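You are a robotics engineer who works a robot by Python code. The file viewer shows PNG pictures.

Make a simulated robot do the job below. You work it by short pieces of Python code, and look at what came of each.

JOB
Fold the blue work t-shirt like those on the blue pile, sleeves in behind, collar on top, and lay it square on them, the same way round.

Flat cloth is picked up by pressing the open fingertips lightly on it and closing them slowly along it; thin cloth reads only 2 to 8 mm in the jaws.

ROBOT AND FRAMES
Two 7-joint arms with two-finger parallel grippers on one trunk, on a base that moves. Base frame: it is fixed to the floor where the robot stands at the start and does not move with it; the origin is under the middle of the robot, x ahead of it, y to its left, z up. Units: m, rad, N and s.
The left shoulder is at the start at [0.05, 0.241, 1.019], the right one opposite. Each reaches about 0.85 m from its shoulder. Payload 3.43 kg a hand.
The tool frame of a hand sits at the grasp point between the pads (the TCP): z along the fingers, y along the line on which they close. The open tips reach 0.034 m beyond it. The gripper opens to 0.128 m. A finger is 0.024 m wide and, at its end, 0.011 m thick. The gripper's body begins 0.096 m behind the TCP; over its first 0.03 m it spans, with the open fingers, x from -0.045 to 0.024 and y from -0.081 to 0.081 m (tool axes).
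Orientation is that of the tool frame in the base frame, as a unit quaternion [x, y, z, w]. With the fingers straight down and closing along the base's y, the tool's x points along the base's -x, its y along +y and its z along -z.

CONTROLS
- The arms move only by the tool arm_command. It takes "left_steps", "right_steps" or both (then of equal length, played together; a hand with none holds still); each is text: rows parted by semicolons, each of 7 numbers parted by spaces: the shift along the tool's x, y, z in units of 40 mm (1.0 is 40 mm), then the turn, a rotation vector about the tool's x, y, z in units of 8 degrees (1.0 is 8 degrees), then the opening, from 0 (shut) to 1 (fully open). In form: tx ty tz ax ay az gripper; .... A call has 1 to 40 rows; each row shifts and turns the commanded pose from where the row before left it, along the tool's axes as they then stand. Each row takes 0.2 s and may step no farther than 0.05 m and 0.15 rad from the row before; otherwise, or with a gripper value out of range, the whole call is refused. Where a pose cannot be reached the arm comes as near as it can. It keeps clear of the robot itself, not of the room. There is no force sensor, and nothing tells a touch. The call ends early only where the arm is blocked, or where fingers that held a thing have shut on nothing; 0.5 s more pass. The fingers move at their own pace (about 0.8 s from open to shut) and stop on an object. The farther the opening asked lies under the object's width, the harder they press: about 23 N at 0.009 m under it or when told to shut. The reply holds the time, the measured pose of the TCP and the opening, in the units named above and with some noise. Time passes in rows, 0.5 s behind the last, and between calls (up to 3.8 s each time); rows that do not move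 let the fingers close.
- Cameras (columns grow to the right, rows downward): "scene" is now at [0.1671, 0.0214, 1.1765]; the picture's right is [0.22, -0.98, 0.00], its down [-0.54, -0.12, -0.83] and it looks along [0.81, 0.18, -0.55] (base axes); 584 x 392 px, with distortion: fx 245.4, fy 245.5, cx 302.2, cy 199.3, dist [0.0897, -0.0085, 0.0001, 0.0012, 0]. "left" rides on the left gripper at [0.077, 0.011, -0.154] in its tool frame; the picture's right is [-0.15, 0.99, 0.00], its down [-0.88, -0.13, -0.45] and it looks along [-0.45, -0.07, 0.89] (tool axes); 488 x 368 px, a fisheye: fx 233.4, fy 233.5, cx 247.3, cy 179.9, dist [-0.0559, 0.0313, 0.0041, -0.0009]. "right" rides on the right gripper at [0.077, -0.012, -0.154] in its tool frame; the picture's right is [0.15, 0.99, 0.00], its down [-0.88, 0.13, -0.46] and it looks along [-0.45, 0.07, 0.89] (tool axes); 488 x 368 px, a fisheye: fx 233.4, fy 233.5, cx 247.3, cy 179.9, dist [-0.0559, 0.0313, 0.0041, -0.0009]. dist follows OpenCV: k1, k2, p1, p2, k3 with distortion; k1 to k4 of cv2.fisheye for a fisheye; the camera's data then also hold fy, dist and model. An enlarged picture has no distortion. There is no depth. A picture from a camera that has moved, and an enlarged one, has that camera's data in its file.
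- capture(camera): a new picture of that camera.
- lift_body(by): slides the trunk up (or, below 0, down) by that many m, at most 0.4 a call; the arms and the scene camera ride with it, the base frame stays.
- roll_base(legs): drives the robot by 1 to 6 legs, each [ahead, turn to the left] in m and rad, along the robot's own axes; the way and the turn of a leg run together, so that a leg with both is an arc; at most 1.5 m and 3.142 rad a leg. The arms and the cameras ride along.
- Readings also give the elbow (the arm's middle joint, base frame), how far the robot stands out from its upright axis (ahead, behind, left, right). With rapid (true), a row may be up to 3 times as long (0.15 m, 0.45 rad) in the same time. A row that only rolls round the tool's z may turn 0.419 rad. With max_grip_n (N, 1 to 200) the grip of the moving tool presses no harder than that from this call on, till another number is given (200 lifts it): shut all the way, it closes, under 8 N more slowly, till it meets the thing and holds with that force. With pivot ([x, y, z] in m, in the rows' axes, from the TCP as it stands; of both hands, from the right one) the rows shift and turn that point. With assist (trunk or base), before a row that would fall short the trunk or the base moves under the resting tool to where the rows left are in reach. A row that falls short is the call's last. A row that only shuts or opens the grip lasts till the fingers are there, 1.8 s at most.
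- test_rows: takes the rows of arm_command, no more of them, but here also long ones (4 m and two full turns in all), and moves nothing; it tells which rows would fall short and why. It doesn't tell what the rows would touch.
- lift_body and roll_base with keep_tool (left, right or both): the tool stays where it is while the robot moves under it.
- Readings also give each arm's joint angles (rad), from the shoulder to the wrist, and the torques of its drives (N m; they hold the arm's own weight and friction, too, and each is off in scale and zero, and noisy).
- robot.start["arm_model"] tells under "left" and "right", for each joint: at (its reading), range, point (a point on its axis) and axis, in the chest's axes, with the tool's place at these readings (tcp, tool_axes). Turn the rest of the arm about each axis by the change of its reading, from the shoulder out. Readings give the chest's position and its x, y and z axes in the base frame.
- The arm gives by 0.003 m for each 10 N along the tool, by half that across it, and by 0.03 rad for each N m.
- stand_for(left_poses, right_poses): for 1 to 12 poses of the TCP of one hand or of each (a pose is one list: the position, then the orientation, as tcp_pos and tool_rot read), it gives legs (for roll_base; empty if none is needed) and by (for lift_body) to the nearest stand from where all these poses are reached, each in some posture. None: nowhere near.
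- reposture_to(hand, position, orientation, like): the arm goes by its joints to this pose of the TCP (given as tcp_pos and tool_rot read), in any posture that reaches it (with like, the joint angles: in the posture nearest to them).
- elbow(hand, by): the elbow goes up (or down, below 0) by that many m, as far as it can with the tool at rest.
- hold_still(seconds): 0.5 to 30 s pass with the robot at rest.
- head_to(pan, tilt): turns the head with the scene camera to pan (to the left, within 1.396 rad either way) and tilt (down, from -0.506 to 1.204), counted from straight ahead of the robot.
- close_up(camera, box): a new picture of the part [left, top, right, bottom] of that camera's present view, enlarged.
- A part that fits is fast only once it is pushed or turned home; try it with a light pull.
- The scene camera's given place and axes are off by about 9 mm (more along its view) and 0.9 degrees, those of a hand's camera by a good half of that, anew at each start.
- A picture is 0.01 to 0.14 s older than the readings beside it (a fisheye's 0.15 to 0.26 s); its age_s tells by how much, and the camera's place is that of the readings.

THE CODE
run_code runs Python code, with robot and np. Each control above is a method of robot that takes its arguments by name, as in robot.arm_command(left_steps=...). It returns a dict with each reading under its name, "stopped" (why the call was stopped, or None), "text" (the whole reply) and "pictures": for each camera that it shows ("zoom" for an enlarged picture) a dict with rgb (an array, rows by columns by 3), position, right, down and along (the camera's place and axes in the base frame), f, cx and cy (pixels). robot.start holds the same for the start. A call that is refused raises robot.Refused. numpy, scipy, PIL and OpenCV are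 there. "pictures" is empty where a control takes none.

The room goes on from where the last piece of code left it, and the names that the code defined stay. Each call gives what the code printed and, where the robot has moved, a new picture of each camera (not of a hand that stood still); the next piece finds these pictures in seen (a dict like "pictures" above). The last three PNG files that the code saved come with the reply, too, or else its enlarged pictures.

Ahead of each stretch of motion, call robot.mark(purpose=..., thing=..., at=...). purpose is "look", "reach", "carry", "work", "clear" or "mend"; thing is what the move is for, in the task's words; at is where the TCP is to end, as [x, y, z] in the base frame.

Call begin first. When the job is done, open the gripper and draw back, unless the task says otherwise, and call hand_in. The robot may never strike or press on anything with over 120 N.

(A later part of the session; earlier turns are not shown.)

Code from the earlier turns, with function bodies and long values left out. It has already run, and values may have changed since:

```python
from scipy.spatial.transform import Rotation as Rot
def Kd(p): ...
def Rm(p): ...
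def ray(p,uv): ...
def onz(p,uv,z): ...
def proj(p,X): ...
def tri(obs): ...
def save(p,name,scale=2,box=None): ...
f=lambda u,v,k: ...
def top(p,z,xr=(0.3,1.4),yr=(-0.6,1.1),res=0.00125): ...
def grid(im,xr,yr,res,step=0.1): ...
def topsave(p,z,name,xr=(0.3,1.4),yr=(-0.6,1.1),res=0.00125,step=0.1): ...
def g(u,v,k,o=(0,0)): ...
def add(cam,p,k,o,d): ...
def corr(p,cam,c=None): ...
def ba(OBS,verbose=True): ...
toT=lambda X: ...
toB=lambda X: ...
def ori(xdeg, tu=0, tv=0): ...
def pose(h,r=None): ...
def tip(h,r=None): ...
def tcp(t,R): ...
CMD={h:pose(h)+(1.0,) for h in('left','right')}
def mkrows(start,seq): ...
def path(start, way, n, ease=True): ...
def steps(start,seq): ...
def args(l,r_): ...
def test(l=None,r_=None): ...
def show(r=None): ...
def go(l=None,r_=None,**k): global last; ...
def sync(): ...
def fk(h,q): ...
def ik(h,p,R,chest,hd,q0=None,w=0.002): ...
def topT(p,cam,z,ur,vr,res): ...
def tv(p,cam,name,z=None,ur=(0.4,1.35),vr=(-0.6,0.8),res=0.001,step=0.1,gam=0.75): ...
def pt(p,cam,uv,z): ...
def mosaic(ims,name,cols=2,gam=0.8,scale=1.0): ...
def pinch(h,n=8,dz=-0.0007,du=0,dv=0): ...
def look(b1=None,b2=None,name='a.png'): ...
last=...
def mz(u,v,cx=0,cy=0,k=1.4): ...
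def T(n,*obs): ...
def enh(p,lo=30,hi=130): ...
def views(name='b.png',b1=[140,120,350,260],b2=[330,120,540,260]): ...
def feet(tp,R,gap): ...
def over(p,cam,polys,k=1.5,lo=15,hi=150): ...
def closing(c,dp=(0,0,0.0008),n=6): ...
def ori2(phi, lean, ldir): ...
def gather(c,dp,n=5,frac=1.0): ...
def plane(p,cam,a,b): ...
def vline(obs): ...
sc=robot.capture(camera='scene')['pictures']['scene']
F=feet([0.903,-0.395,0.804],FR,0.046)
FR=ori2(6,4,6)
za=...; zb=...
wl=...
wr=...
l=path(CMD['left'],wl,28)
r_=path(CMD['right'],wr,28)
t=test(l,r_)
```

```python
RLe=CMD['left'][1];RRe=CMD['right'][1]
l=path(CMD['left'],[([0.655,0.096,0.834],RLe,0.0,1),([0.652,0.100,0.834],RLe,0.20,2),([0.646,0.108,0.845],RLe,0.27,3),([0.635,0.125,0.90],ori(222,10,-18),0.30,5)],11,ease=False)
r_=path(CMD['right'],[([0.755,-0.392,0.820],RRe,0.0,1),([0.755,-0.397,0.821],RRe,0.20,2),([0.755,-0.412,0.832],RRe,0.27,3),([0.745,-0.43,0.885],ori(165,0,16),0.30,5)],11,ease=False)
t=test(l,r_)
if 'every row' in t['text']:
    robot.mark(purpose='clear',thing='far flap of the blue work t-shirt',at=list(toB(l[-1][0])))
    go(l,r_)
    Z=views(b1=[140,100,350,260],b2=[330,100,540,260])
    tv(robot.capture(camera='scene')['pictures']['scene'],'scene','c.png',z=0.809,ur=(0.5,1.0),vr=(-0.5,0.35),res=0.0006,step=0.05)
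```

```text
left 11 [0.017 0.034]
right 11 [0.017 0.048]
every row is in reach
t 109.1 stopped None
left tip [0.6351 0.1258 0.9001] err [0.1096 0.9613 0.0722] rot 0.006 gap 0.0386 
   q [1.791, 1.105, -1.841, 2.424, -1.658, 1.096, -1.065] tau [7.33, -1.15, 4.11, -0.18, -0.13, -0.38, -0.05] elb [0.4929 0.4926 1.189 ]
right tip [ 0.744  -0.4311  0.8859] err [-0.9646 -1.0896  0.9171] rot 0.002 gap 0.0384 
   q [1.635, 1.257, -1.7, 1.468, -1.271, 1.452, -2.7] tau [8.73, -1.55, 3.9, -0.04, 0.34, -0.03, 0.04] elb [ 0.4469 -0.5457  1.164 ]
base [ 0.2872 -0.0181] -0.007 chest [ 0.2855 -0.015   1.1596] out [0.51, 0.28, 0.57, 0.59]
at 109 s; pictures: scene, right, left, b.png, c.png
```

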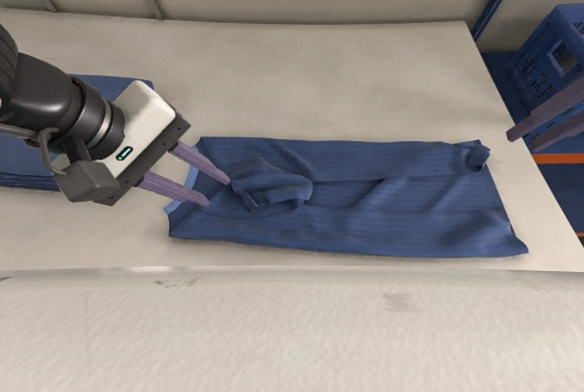

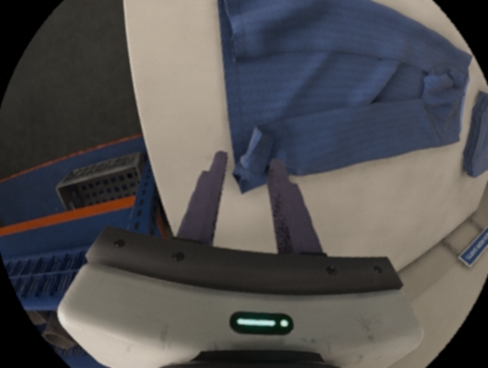

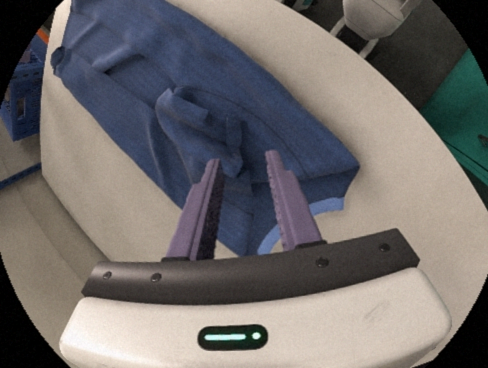

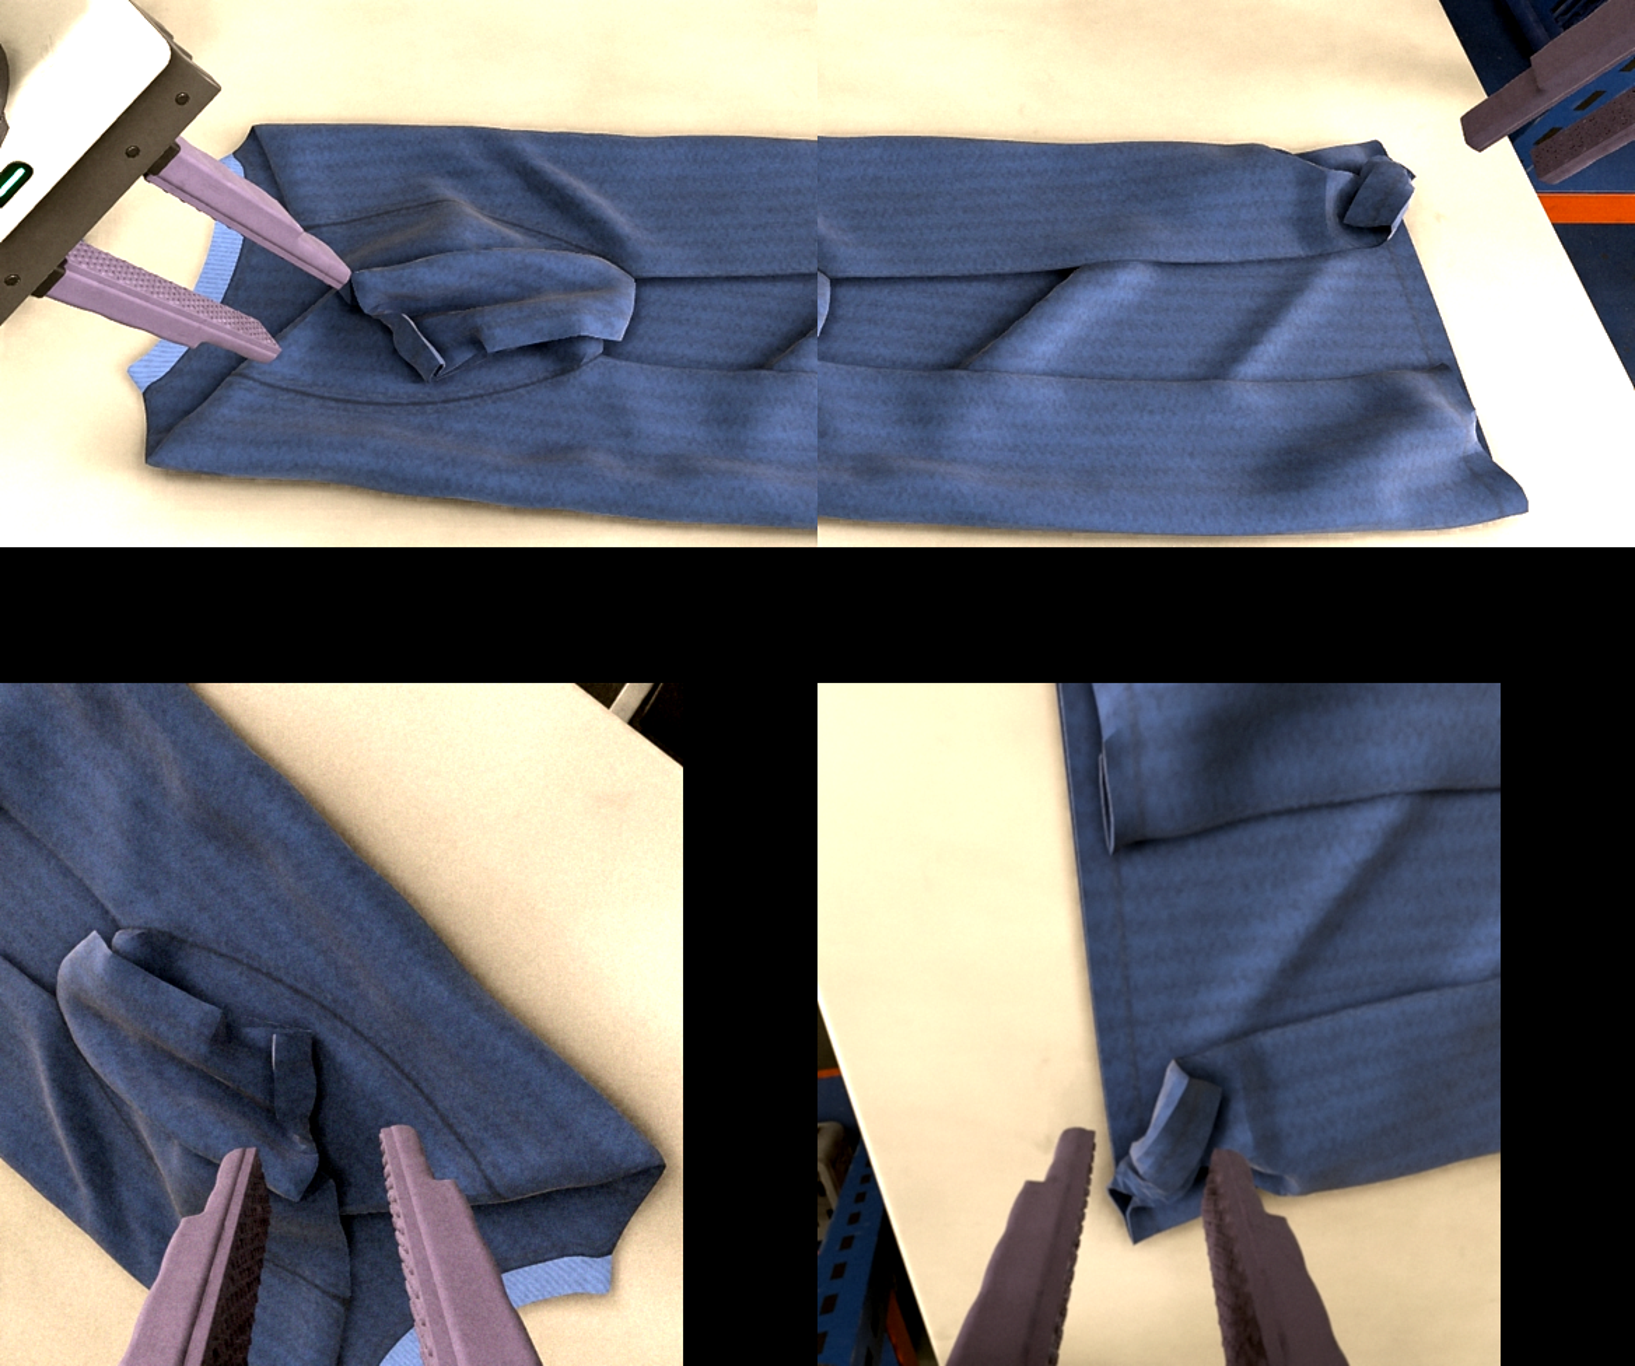

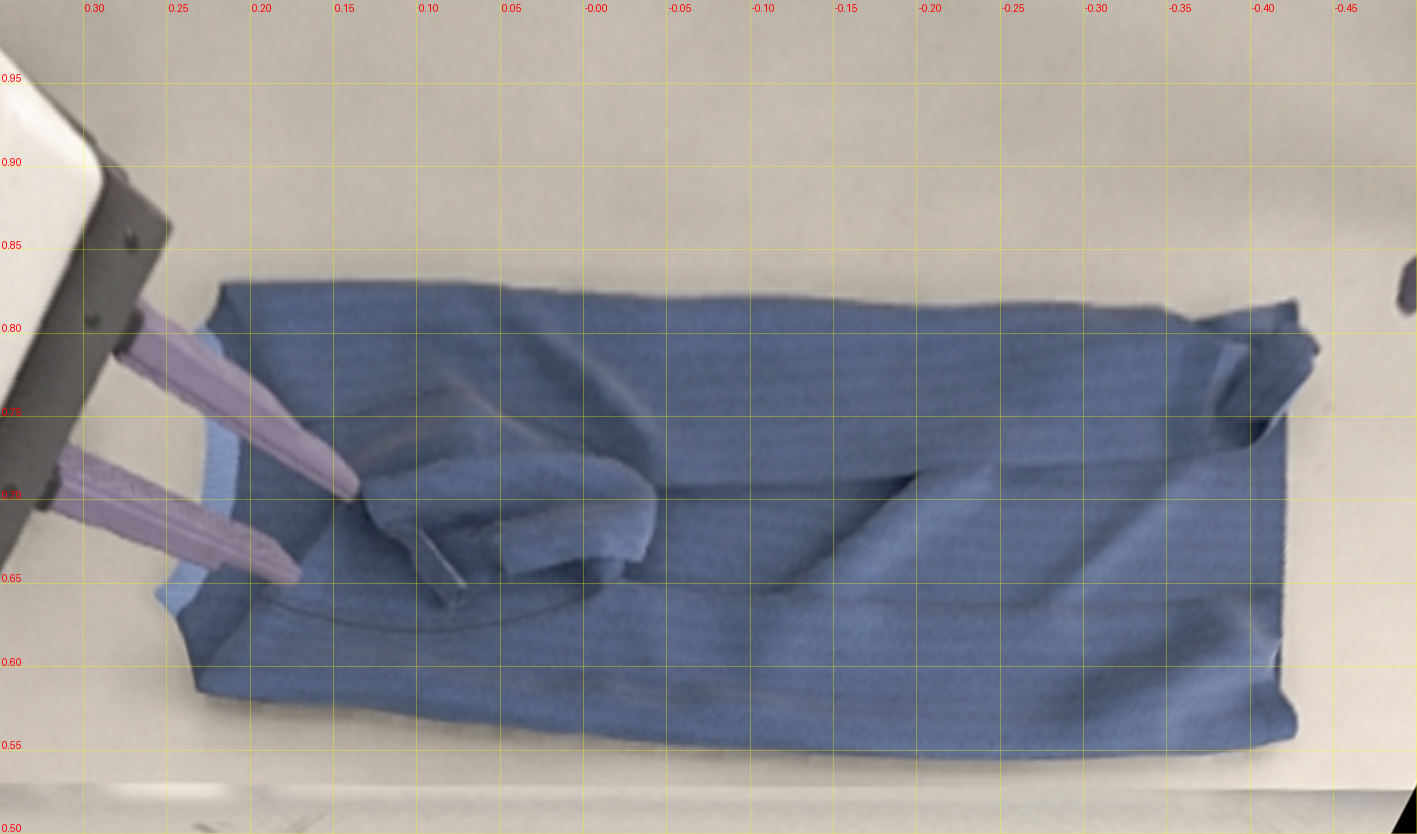

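```python
P8=dict(seen)
a,b,c,d=corr(Z[0],'scene'),corr(Z[1],'scene'),corr(Z[2],'left'),corr(Z[3],'right')
T('far sleeve inner',(a,mz(625,341)),(c,mz(95,932,0,683)))
T('cuff mid',(a,mz(488,351)),(c,mz(222,1008,0,683)))
T('tip',(a,mz(443,366)),(c,mz(274,1035,0,683)))
T('tip2',(a,mz(430,379)),(c,mz(312,1032,0,683)))
T('near shoulder',(a,mz(147,463)),(c,mz(665,1165,0,683)))
T('collar near',(a,mz(128,370)),(c,mz(613,1291,0,683)))
T('hem far fold',(b,mz(1380,141,818)),(d,mz(1135,1243,818,683)))
T('hem far pleat',(b,mz(1392,238,818)),(d,mz(1178,1060,818,683)))
T('hem near flap',(b,mz(1447,367,818)),(d,mz(1112,852,818,683)))
za=robot.close_up(camera='scene',box=[155,120,330,250])['pictures']['zoom']
zb=robot.close_up(camera='left',box=[140,60,380,280])['pictures']['zoom']
zc=robot.close_up(camera='right',box=[380,30,488,180])['pictures']['zoom']
save(enh(za,15,150),'a.png',2.3);save(enh(zb,15,150),'b.png',2.3);save(enh(zc,15,150),'c.png',2)
```

```text
far sleeve inner [ 0.6642 -0.0375  0.8081] [0.0009 0.0009]
cuff mid [0.647  0.0425 0.8259] [0.0003 0.0003]
tip [0.641  0.0683 0.8227] [0.0015 0.0015]
tip2 [0.6369 0.0781 0.8083] [0.0008 0.0008]
near shoulder [0.5856 0.2301 0.8105] [0.0005 0.0005]
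collar near [0.6474 0.2623 0.7989] [0.0005 0.0005]
hem far fold [ 0.814  -0.4232  0.8146] [0.0002 0.0002]
hem far pleat [ 0.7263 -0.3963  0.8251] [0.001 0.001]
hem near flap [ 0.6456 -0.4116  0.8101] [0.0007 0.0007]
at 109 s; pictures: a.png, b.png, c.png
```

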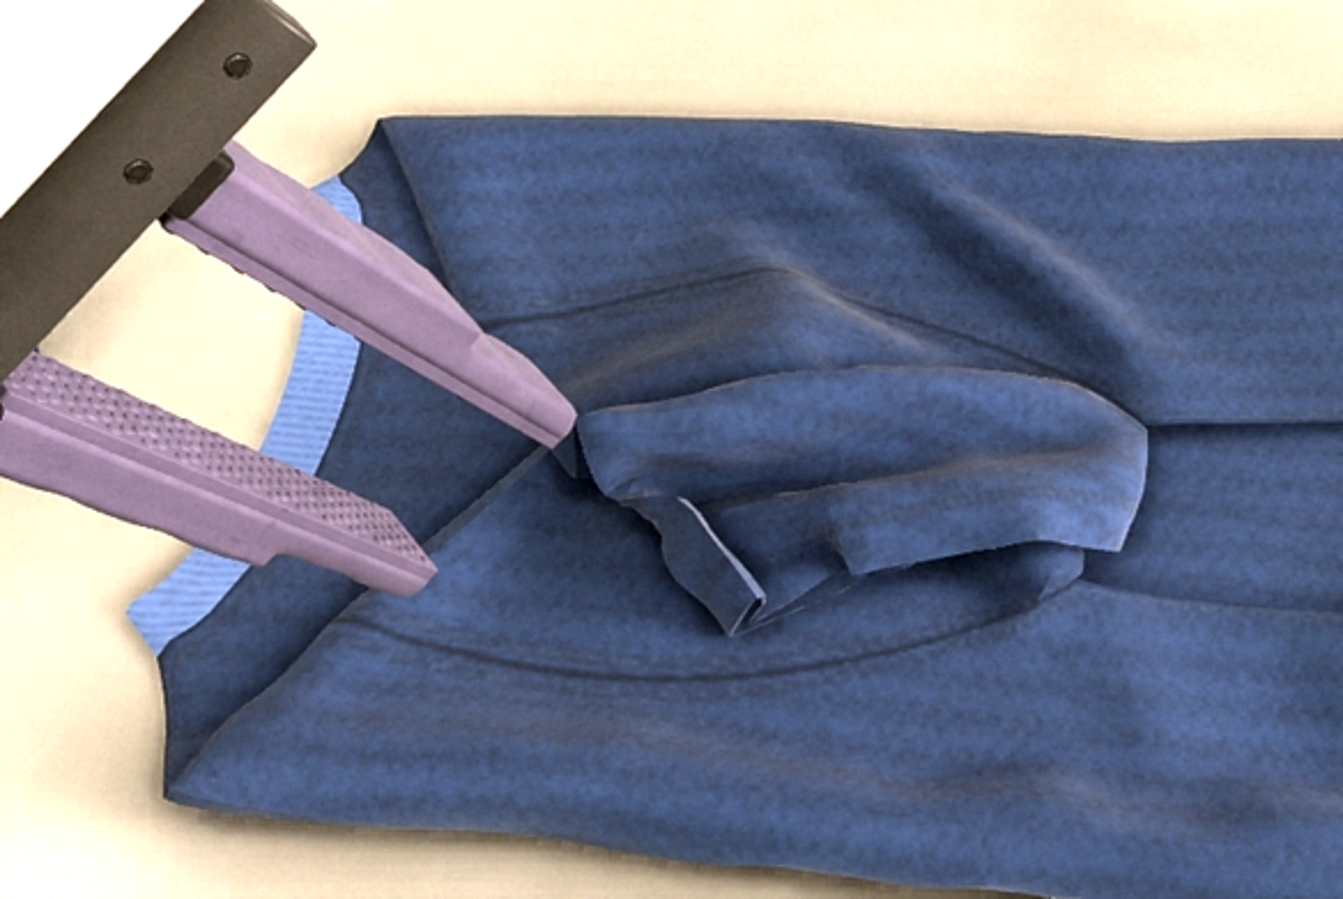

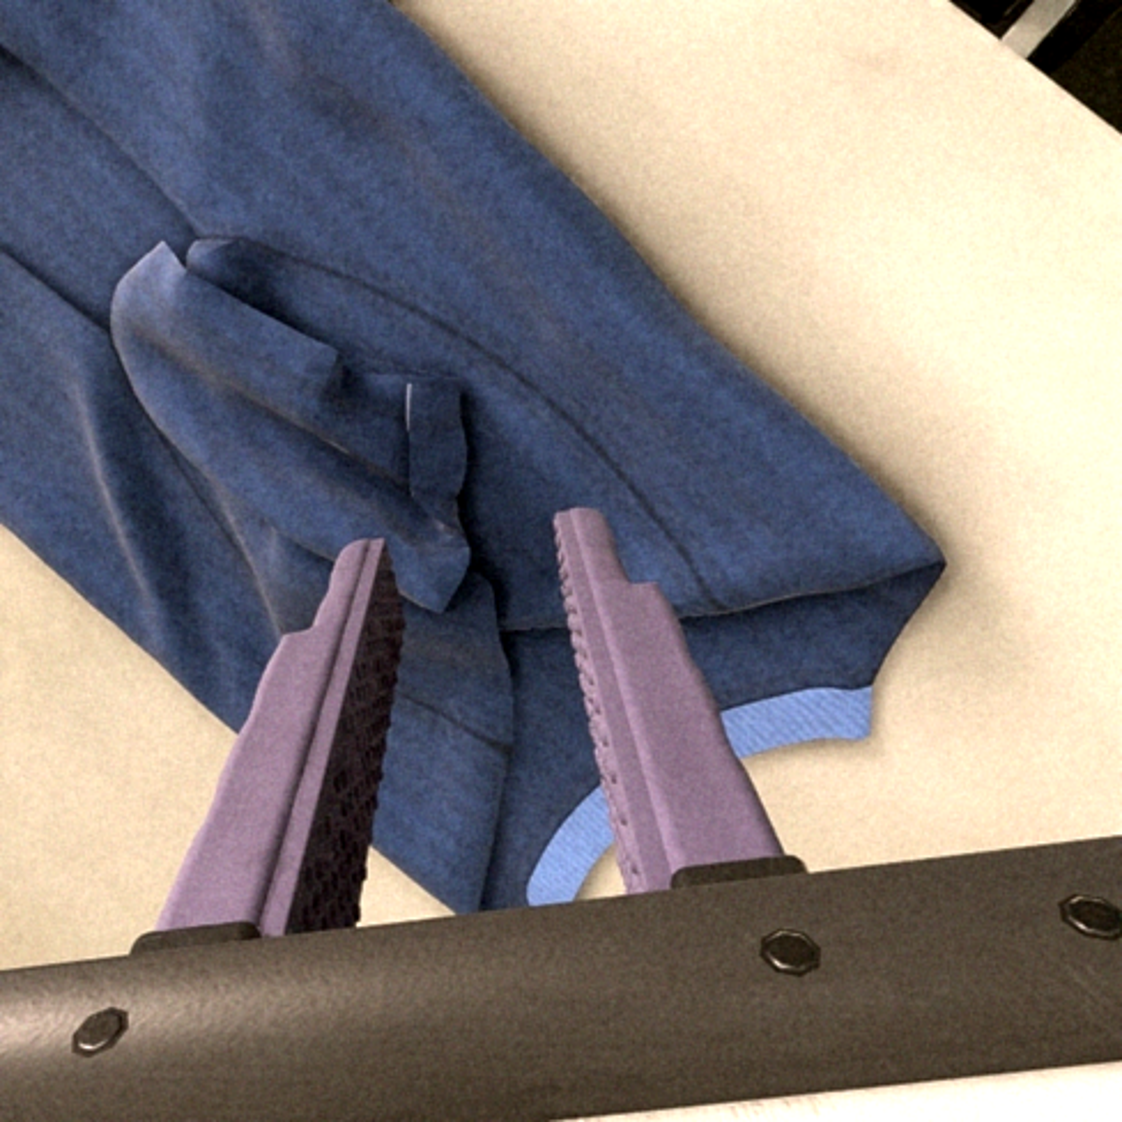

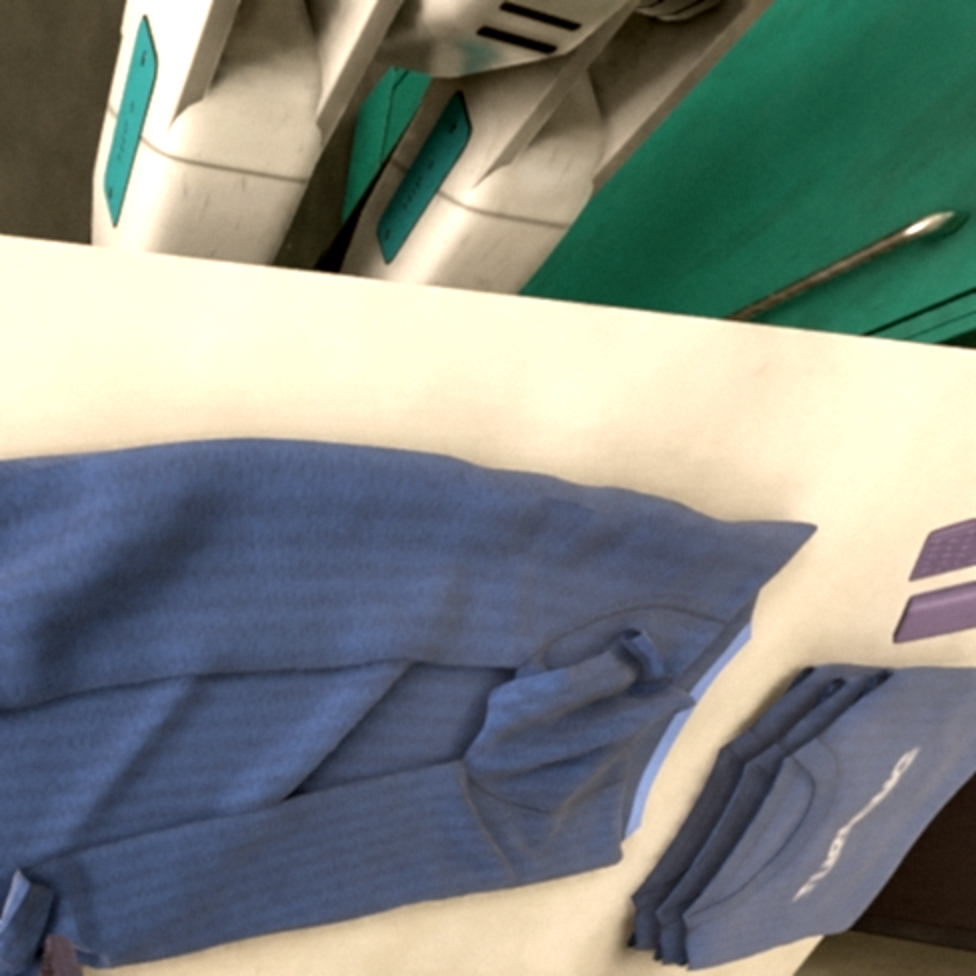

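```python
a,c=corr(za,'scene'),corr(zb,'left');k=2.3
T('ridge left end',(a,g(579,418,k)),(c,g(445,611,k)))
T('ridge right end',(a,g(1147,432,k)),(c,g(112,320,k)))
T('cuff ridge',(a,g(830,508,k)),(c,g(320,395,k)))
T('seam top',(a,g(487,333,k)),(c,g(512,745,k)))
for z in(0.825,0.84): print(z,pt(za,'scene',g(778,270,k),z),pt(za,'scene',g(870,380,k),z),pt(za,'scene',g(700,420,k),z))
# reach study with own kinematics
def study(base,items,zc=1.16):
    ch=np.array([base[0],base[1],zc]);hd=np.radians(base[2]);out=[]
    for h,t,R in items:
        best=None
        for j7 in(-2,0,2):
            q0=np.array([1.8,0.6,-2.05,1.5,-1.3,1.1,j7]);q,e,pts=ik(h,tcp(t,R),R,ch,hd,q0)
            if best is None or e<best[1]-1e-4: best=(q,e,pts)
        q,e,pts=best;out.append(pts)
        print(base,h,t,'err %.3f'%e,'q',np.round(q,2),'elb',np.round(pts[3],2),'wr',np.round(pts[5],2))
    return out
for hd in(-25,-35):
    study((0.285,-0.015,hd),[('left',[0.79,-0.40,0.805],ori(0,20,-8)),('right',[0.58,-0.40,0.805],ori(0,10,0)),('left',[0.79,-0.46,0.83],ori(0,20,-25))])
for hd in(0,10):
    study((0.285,-0.015,hd),[('left',[0.81,0.13,0.83],ori(0,0,-25)),('right',[0.60,0.13,0.83],ori(0,5,-15))])
```

```text
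ridge left end [0.6889 0.1221 0.8424] [0.0001 0.0001]
ridge right end [ 0.7015 -0.0439  0.8129] [0.0008 0.0008]
cuff ridge [0.6602 0.0485 0.8372] [0.0018 0.0018]
seam top [0.7542 0.1739 0.7906] [0. 0.]
0.825 [[0.7547 0.0721 0.825 ]] [[0.7135 0.041  0.825 ]] [[0.6991 0.0914 0.825 ]]
0.84 [[0.7436 0.0691 0.84  ]] [[0.7038 0.039  0.84  ]] [[0.6899 0.0877 0.84  ]]
(0.285, -0.015, -25) left [0.79, -0.4, 0.805] err 0.017 q [ 1.35 -0.37 -1.58  0.59 -2.08  1.22  1.48] elb [ 0.63 -0.05  1.1 ] wr [ 0.69 -0.34  1.06]
(0.285, -0.015, -25) right [0.58, -0.4, 0.805] err 0.000 q [ 1.67  0.97 -1.99  2.06 -1.81  1.11  0.7 ] elb [ 0.3  -0.56  1.17] wr [ 0.53 -0.4   1.07]
(0.285, -0.015, -25) left [0.79, -0.46, 0.83] err 0.006 q [ 1.36 -0.37 -1.59  0.57 -2.04  0.95  1.51] elb [ 0.63 -0.05  1.1 ] wr [ 0.7  -0.34  1.06]
(0.285, -0.015, -35) left [0.79, -0.4, 0.805] err 0.000 q [ 1.62 -0.21 -2.17  0.81 -1.48  1.05  1.69] elb [ 0.66 -0.08  1.16] wr [ 0.7  -0.36  1.06]
(0.285, -0.015, -35) right [0.58, -0.4, 0.805] err 0.000 q [ 1.7   0.69 -2.02  1.89 -1.7   1.05  0.62] elb [ 0.29 -0.53  1.18] wr [ 0.53 -0.4   1.07]
(0.285, -0.015, -35) left [0.79, -0.46, 0.83] err 0.000 q [ 1.59 -0.11 -2.04  0.92 -1.73  0.82  1.84] elb [ 0.68 -0.06  1.16] wr [ 0.7  -0.35  1.06]
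(0.285, -0.015, 0) left [0.81, 0.13, 0.83] err 0.000 q [ 1.96  0.5  -2.54  1.45 -0.48  0.74  0.21] elb [0.6  0.36 1.25] wr [0.81 0.24 1.07]
(0.285, -0.015, 0) right [0.6, 0.13, 0.83] err 0.020 q [ 1.3  -0.37 -1.57  1.36 -1.89  1.84  1.72] elb [ 0.61 -0.13  1.08] wr [0.58 0.17 1.09]
(0.285, -0.015, 10) left [0.81, 0.13, 0.83] err 0.000 q [ 1.81  0.29 -2.35  1.21 -0.53  0.88  0.21] elb [0.57 0.36 1.22] wr [0.81 0.24 1.07]
(0.285, -0.015, 10) right [0.6, 0.13, 0.83] err 0.000 q [ 1.8  -0.37 -2.01  1.4  -1.26  1.39  1.83] elb [ 0.63 -0.07  1.22] wr [0.58 0.2  1.09]
at 109 s; pictures: none, as the robot has not moved
```

```python
RP=ori(265)
l=path(CMD['left'],[([0.685,0.108,0.885],ori(250,3,-6),0.30),([0.715,0.095,0.862],RP,0.30),([0.715,0.095,0.820],RP,0.30)],10)
t=test(l,None)
if 'every row' in t['text']:
    robot.mark(purpose='work',thing='pat the sleeves of the blue work t-shirt flat',at=list(toB(l[-1][0])))
    go(l,None)
    l=path(CMD['left'],[([0.715,0.092,0.852],RP,0.28),([0.700,0.042,0.860],RP,0.25)],6)
    go(l,None)
    za=robot.close_up(camera='scene',box=[155,120,330,250])['pictures']['zoom']
    zb=robot.close_up(camera='left',box=[140,60,380,280])['pictures']['zoom']
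    zc=robot.close_up(camera='right',box=[400,55,480,135])['pictures']['zoom']
    mosaic([enh(i,15,150) for i in(za,zb,zc)],'a.png',cols=3,gam=1)
```

```text
left 10 [0.025 0.115]
every row is in reach
t 111.6 stopped None
left tip [0.7151 0.0954 0.8198] err [ 0.1879  0.3986 -0.2   ] rot 0.003 gap 0.0386 
   q [1.693, 0.518, -1.944, 1.817, -1.538, 1.243, -0.38] tau [12.39, 0.34, 4.91, 0.34, 0.04, -0.03, -0.12] elb [0.6154 0.3612 1.186 ]
right tip [ 0.744  -0.4308  0.8858] err [-0.9708 -0.7734  0.8171] rot 0.002 gap 0.0384 
   q [1.635, 1.255, -1.7, 1.468, -1.269, 1.452, -2.702] tau [9.66, -1.53, 3.88, 0.04, 0.32, -0.06, 0.1] elb [ 0.4469 -0.5457  1.164 ]
base [ 0.2872 -0.0181] -0.007 chest [ 0.2854 -0.015   1.1596] out [0.51, 0.28, 0.44, 0.59]
t 113.3 stopped None
left tip [0.7003 0.0422 0.8604] err [0.3846 0.1934 0.4   ] rot 0.003 gap 0.0328 
   q [1.744, 0.391, -1.864, 1.81, -1.464, 1.314, -0.271] tau [12.18, 1.09, 5.07, -0.04, 0.01, -0.08, -0.11] elb [0.6281 0.3248 1.204 ]
right tip [ 0.7441 -0.4306  0.886 ] err [-0.9113 -0.5825  1.0171] rot 0.002 gap 0.0384 
   q [1.635, 1.255, -1.7, 1.468, -1.269, 1.452, -2.702] tau [9.4, -0.82, 4.06, 0.17, 0.31, -0.13, 0.09] elb [ 0.4469 -0.5457  1.164 ]
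base [ 0.2872 -0.0181] -0.007 chest [ 0.2854 -0.0149  1.1596] out [0.51, 0.28, 0.4, 0.59]
at 113 s; pictures: scene, left, a.png
```

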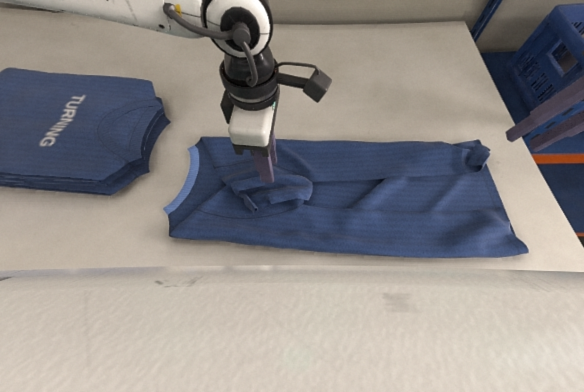

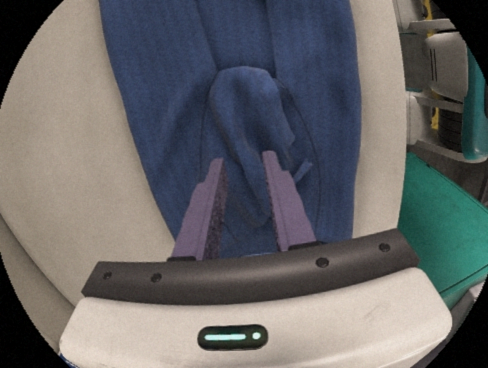

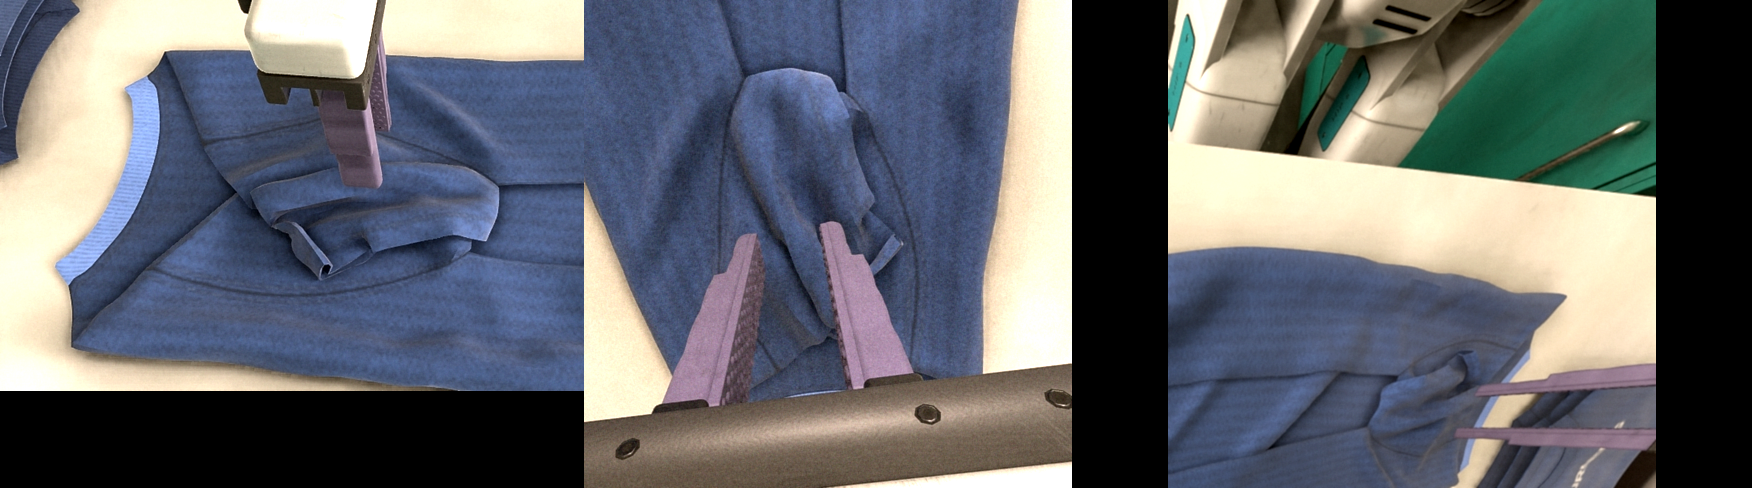

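```python
a,c=corr(za,'scene'),corr(zb,'left')
print('before');T('ridge left end',(a,(251,190)),(c,(832-584,330)))
l=path(CMD['left'],[([0.690,0.048,0.811],RP,0.16)],6)
go(l,None)
l=path(CMD['left'],[([0.690,0.046,0.85],RP,0.16),([0.715,0.0,0.90],ori(285),0.3)],7)
robot.mark(purpose='reach',thing='hem of the blue work t-shirt',at=list(toB([0.79,-0.40,0.87])))
go(l,None)
za=robot.close_up(camera='scene',box=[155,120,330,250])['pictures']['zoom']
zb=robot.close_up(camera='left',box=[140,80,380,280])['pictures']['zoom']
zc=robot.close_up(camera='right',box=[400,55,480,135])['pictures']['zoom']
mosaic([enh(i,15,150) for i in(za,zb,zc)],'a.png',cols=2,gam=1,scale=1.5)
```

```text
before
ridge left end [0.6903 0.1261 0.8298] [0.0004 0.0004]
t 115.0 stopped None
left tip [0.6904 0.0487 0.812 ] err [0.4533 0.6408 1.    ] rot 0.003 gap 0.0208 
   q [1.662, 0.398, -1.925, 1.831, -1.569, 1.243, -0.234] tau [11.1, -0.32, 4.16, -0.32, 0.06, 0.01, -0.05] elb [0.6297 0.3264 1.179 ]
right tip [ 0.744  -0.4309  0.8859] err [-1.0006 -0.8689  0.9171] rot 0.002 gap 0.0384 
   q [1.635, 1.255, -1.7, 1.468, -1.269, 1.452, -2.702] tau [9.04, -1.15, 3.9, -0.04, 0.29, -0.1, 0.08] elb [ 0.4469 -0.5457  1.164 ]
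base [ 0.2872 -0.0181] -0.007 chest [ 0.2852 -0.0151  1.1596] out [0.51, 0.28, 0.41, 0.59]
t 117.1 stopped None
left tip [0.7155 0.0007 0.9008] err [0.6211 0.6787 0.8   ] rot 0.007 gap 0.0395 
   q [1.798, 0.262, -1.805, 1.658, -1.361, 1.382, 0.054] tau [12.4, 1.41, 5.21, -0.63, -0.01, -0.02, -0.05] elb [0.6346 0.2851 1.223 ]
right tip [ 0.7441 -0.4308  0.8859] err [-0.8753 -0.8032  0.9171] rot 0.002 gap 0.0384 
   q [1.635, 1.255, -1.7, 1.468, -1.269, 1.452, -2.702] tau [9.17, -0.8, 3.68, -0.26, 0.3, -0.08, 0.11] elb [ 0.4469 -0.5457  1.164 ]
base [ 0.2872 -0.0181] -0.007 chest [ 0.2853 -0.0151  1.1595] out [0.51, 0.28, 0.36, 0.59]
at 117 s; pictures: scene, left, a.png
```

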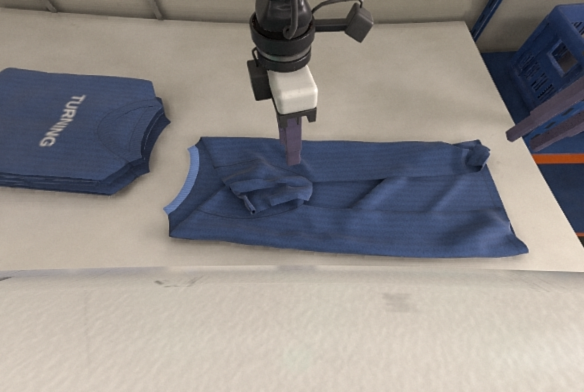

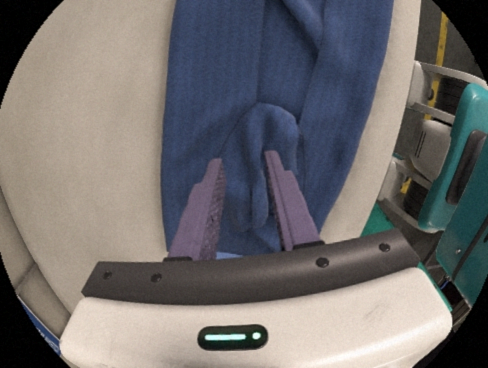

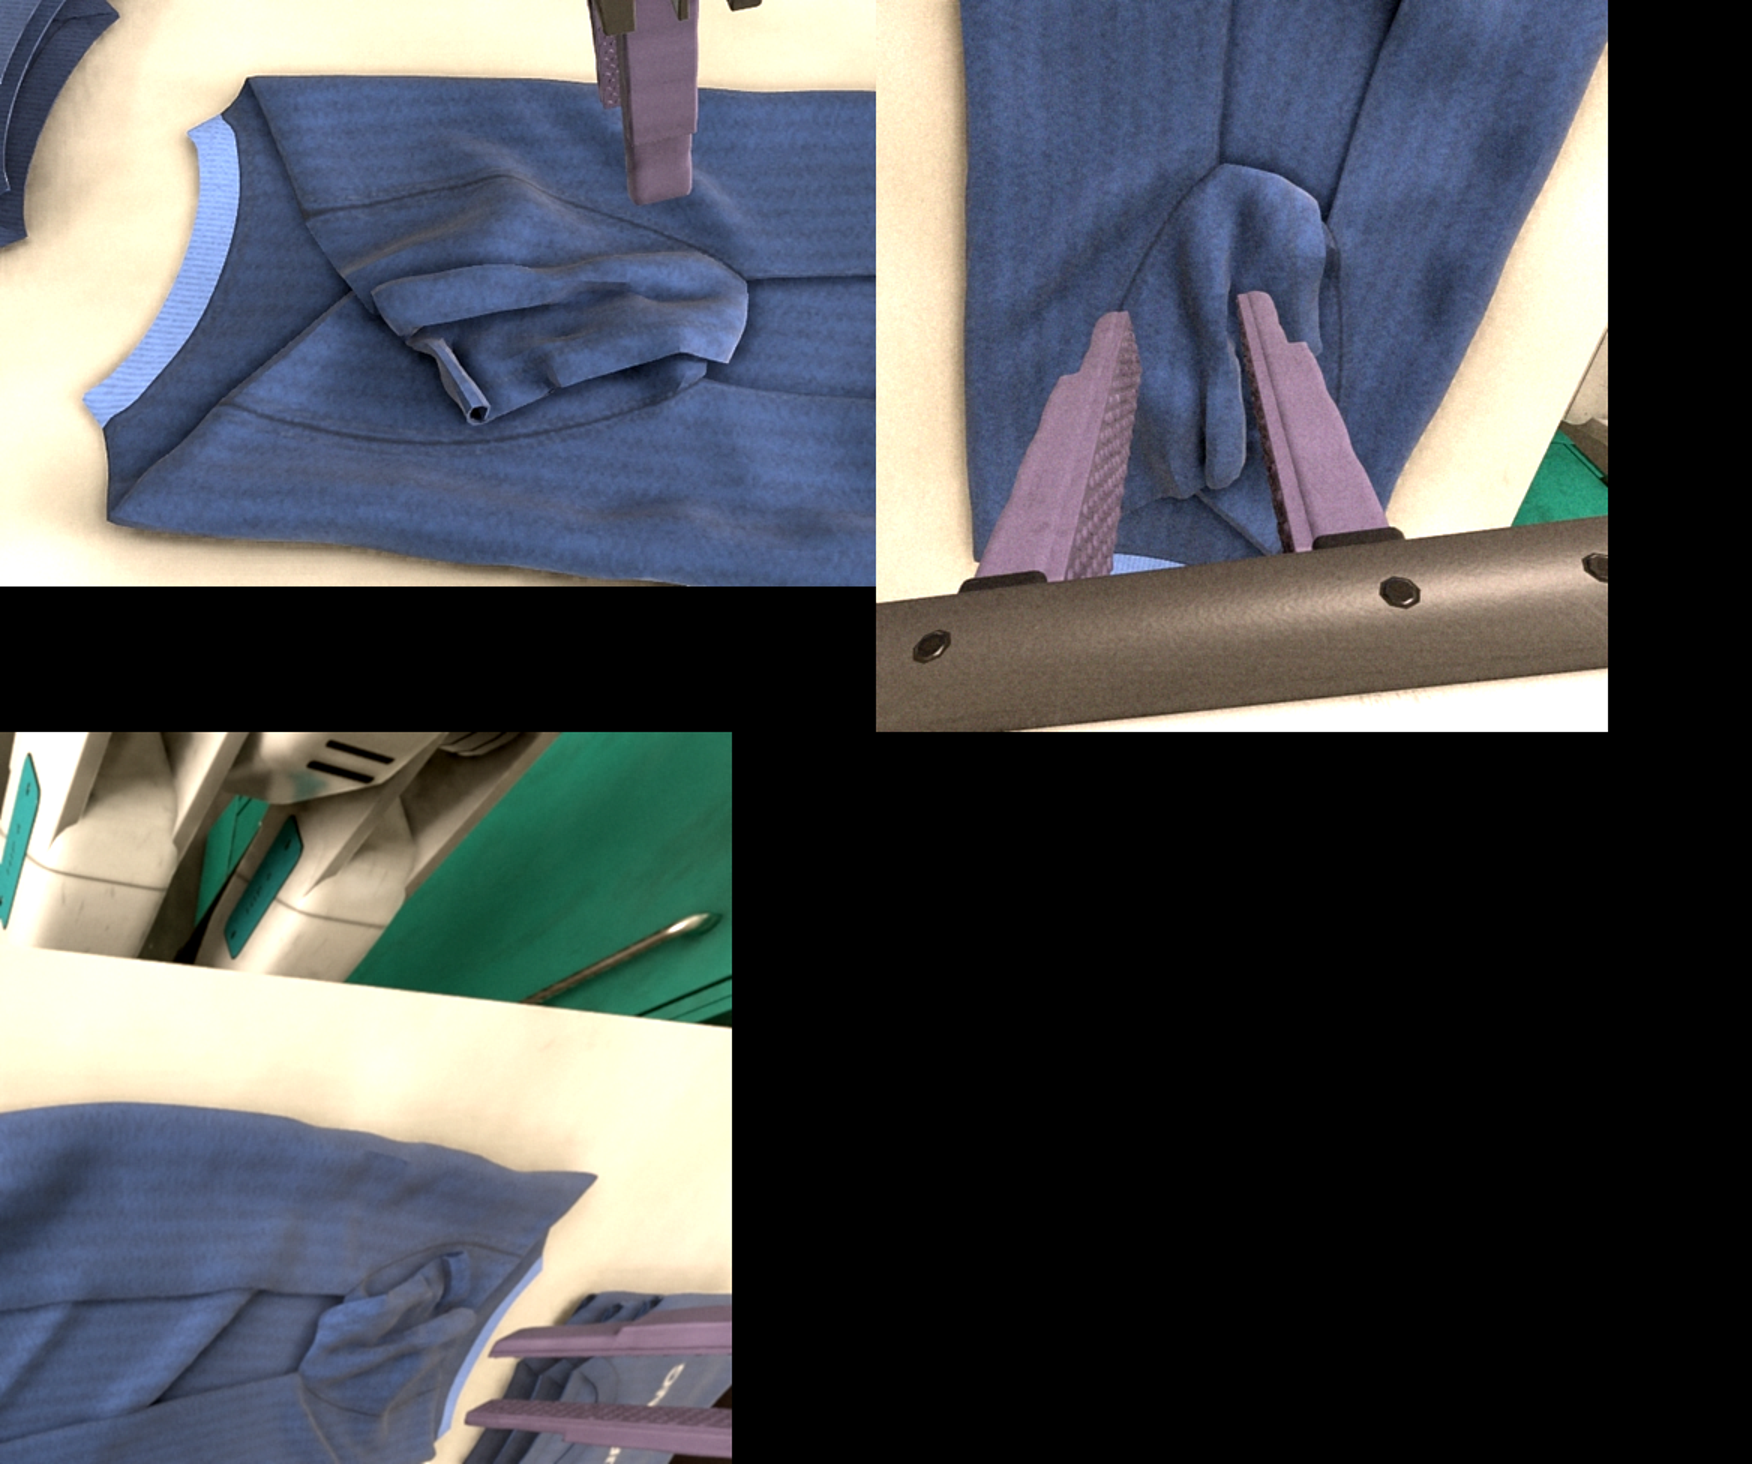

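```python
zh=robot.close_up(camera='left',box=[370,60,488,300])['pictures']['zoom']
q=corr(zh,'left')
ch=toT(last['chest position'])
polys=[np.array([[ch[0]+x,ch[1]+y,z] for x,y in[(-0.05,0.19),(xx,0.19),(xx,-0.19),(-0.05,-0.19)]]) for xx,z in[(0.05,0.79),(0.10,0.79)]]
mosaic([over(zh,'left',polys,k=2.2,lo=0,hi=200)],'a.png',cols=1,gam=0.8)
```

```text
at 117 s; pictures: a.png
```

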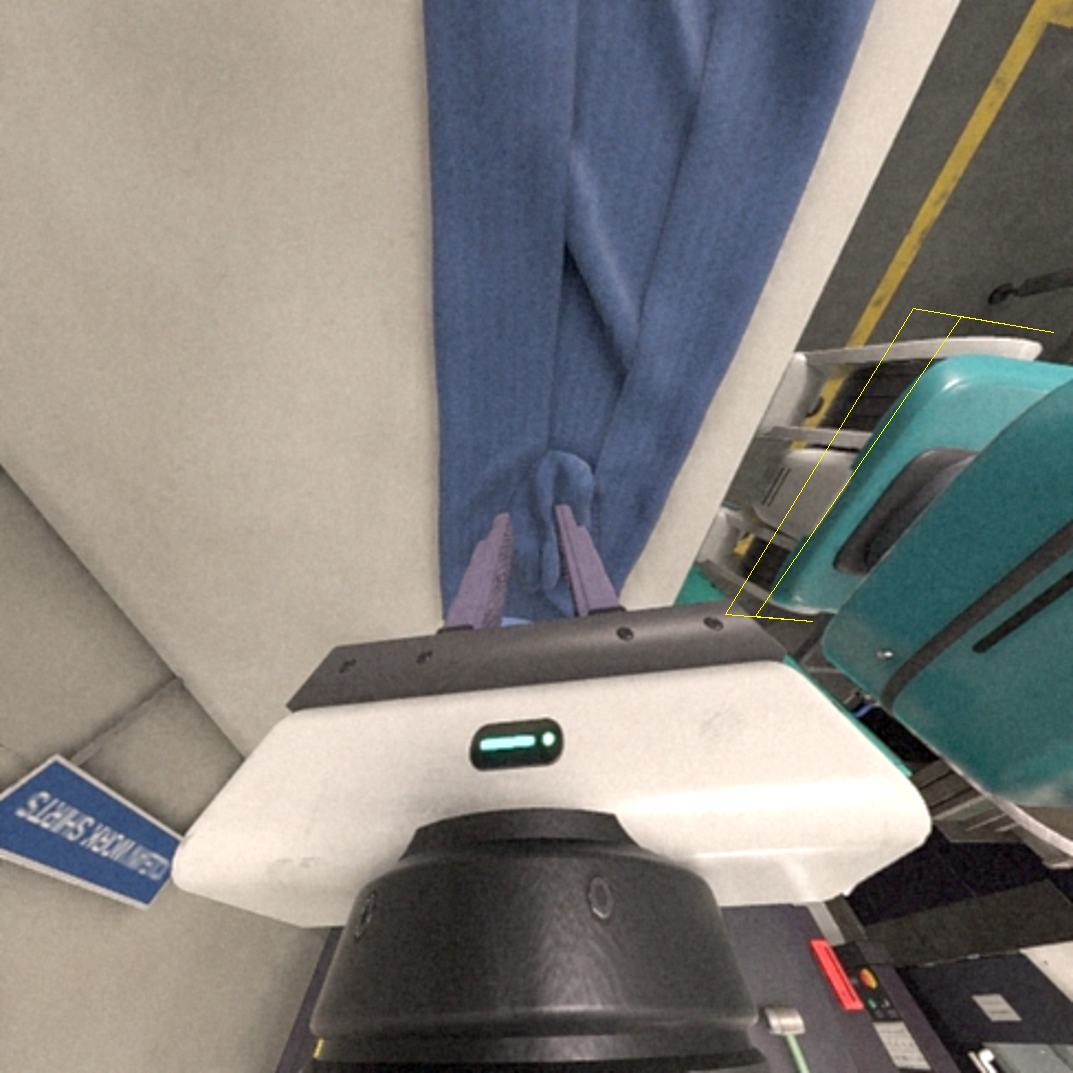

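```python
c0=toT(last['chest position'])[:2]
def preturn(t,R,ang):
    Z=Rot.from_euler('z',-ang);d=Z.apply([t[0]-c0[0],t[1]-c0[1],0])
    return [c0[0]+d[0],c0[1]+d[1],t[2]],Z*R
ANG=np.radians(-35)
HL=ori(360,20,0);HR=ori(180,6,4)
tl,Rl=preturn([0.785,-0.385,0.885],HL,ANG)
l=path(CMD['left'],[(tl,Rl,0.42)],16)
r_=path(CMD['right'],[([0.58,-0.40,0.865],HR,0.42)],16)
t=test(l,r_)
if 'every row' in t['text']:
    robot.mark(purpose='reach',thing='hem corners of the blue work t-shirt',at=list(toB(tcp([0.785,-0.385,0.885],HL))))
    go(l,r_)
```

```text
left 16 [0.014 0.135]
right 16 [0.012 0.025]
every row is in reach
t 120.9 stopped None
left tip [ 0.9068 -0.0301  0.8851] err [0.0527 1.4894 0.1505] rot 0.004 gap 0.0533 
   q [1.696, -0.222, -1.983, 0.738, -1.508, 1.367, 1.583] tau [15.56, 1.53, 2.43, -2.02, -0.45, -0.07, -0.02] elb [0.6337 0.1377 1.189 ]
right tip [ 0.5793 -0.4009  0.8661] err [-0.7096 -1.034   1.0689] rot 0.006 gap 0.0544 
   q [1.679, 1.782, -1.772, 2.344, -1.646, 1.391, -2.58] tau [2.11, -2.14, 2.97, 0.13, 0.12, -0.1, 0.13] elb [ 0.2862 -0.5637  1.151 ]
base [ 0.2872 -0.0181] -0.007 chest [ 0.2854 -0.0149  1.1597] out [0.65, 0.28, 0.3, 0.61]
at 121 s; pictures: scene, right, left
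```

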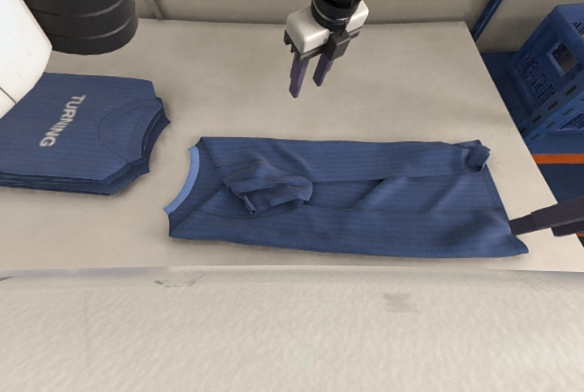

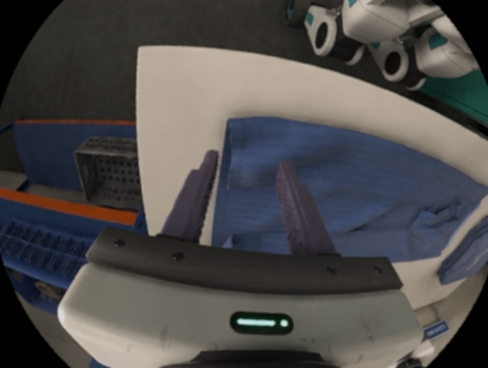

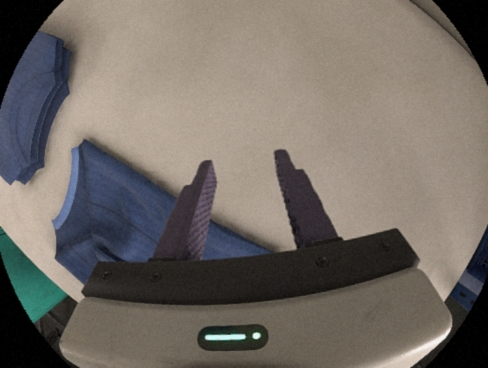

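```python
last=robot.roll_base(legs=[[0.0,float(ANG)]],keep_tool='right')
sync();show();print(last['text'][:300] if last['stopped'] else '')
```

```text
t 126.9 stopped None
left tip [ 0.7822 -0.3892  0.8856] err [0. 0. 0.] rot 0.0 gap 0.0533 
   q [1.7, -0.223, -1.979, 0.731, -1.51, 1.374, 1.574] tau [14.35, 0.54, 2.46, -2.54, -0.35, 0.08, -0.1] elb [ 0.6569 -0.0937  1.188 ]
right tip [ 0.5753 -0.4035  0.8659] err [0. 0. 0.] rot 0.0 gap 0.0544 
   q [1.625, 0.724, -1.714, 1.82, -1.543, 1.328, -2.669] tau [11.42, 0.23, 3.74, 0.34, 0.02, -0.27, 0.07] elb [ 0.2702 -0.5378  1.168 ]
base [ 0.2875 -0.0136] -0.628 chest [ 0.2853 -0.0151  1.1574] out [0.65, 0.28, 0.3, 0.5]
at 127 s; pictures: scene, right, left
```

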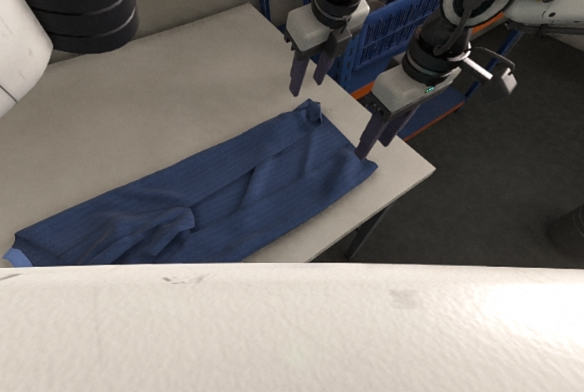

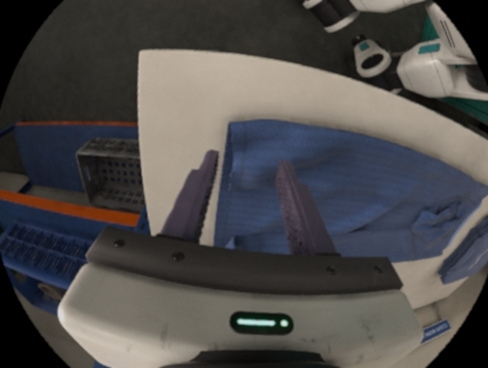

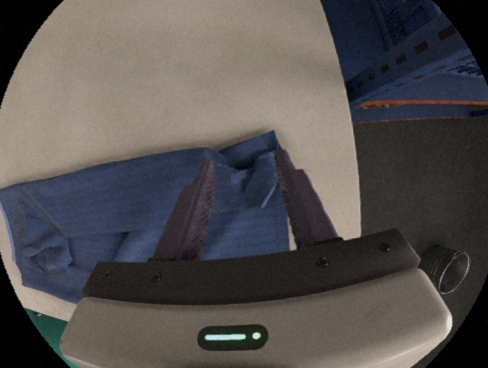

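```python
za=robot.close_up(camera='left',box=[170,100,330,240])['pictures']['zoom']
zb=robot.close_up(camera='right',box=[170,90,330,230])['pictures']['zoom']
zc=robot.close_up(camera='scene',box=[270,80,400,190])['pictures']['zoom']
HL=ori(360,14,3);HR=ori(180,4,4)
F=feet([0.792,-0.400,0.808],HL,0.054)+feet([0.578,-0.398,0.806],HR,0.054)
mosaic([over(za,'left',F,k=1.6,hi=170),over(zb,'right',F,k=1.6,hi=170),over(zc,'scene',F,k=1.4,hi=170)],'a.png',gam=1)
```

```text
at 127 s; pictures: a.png
```

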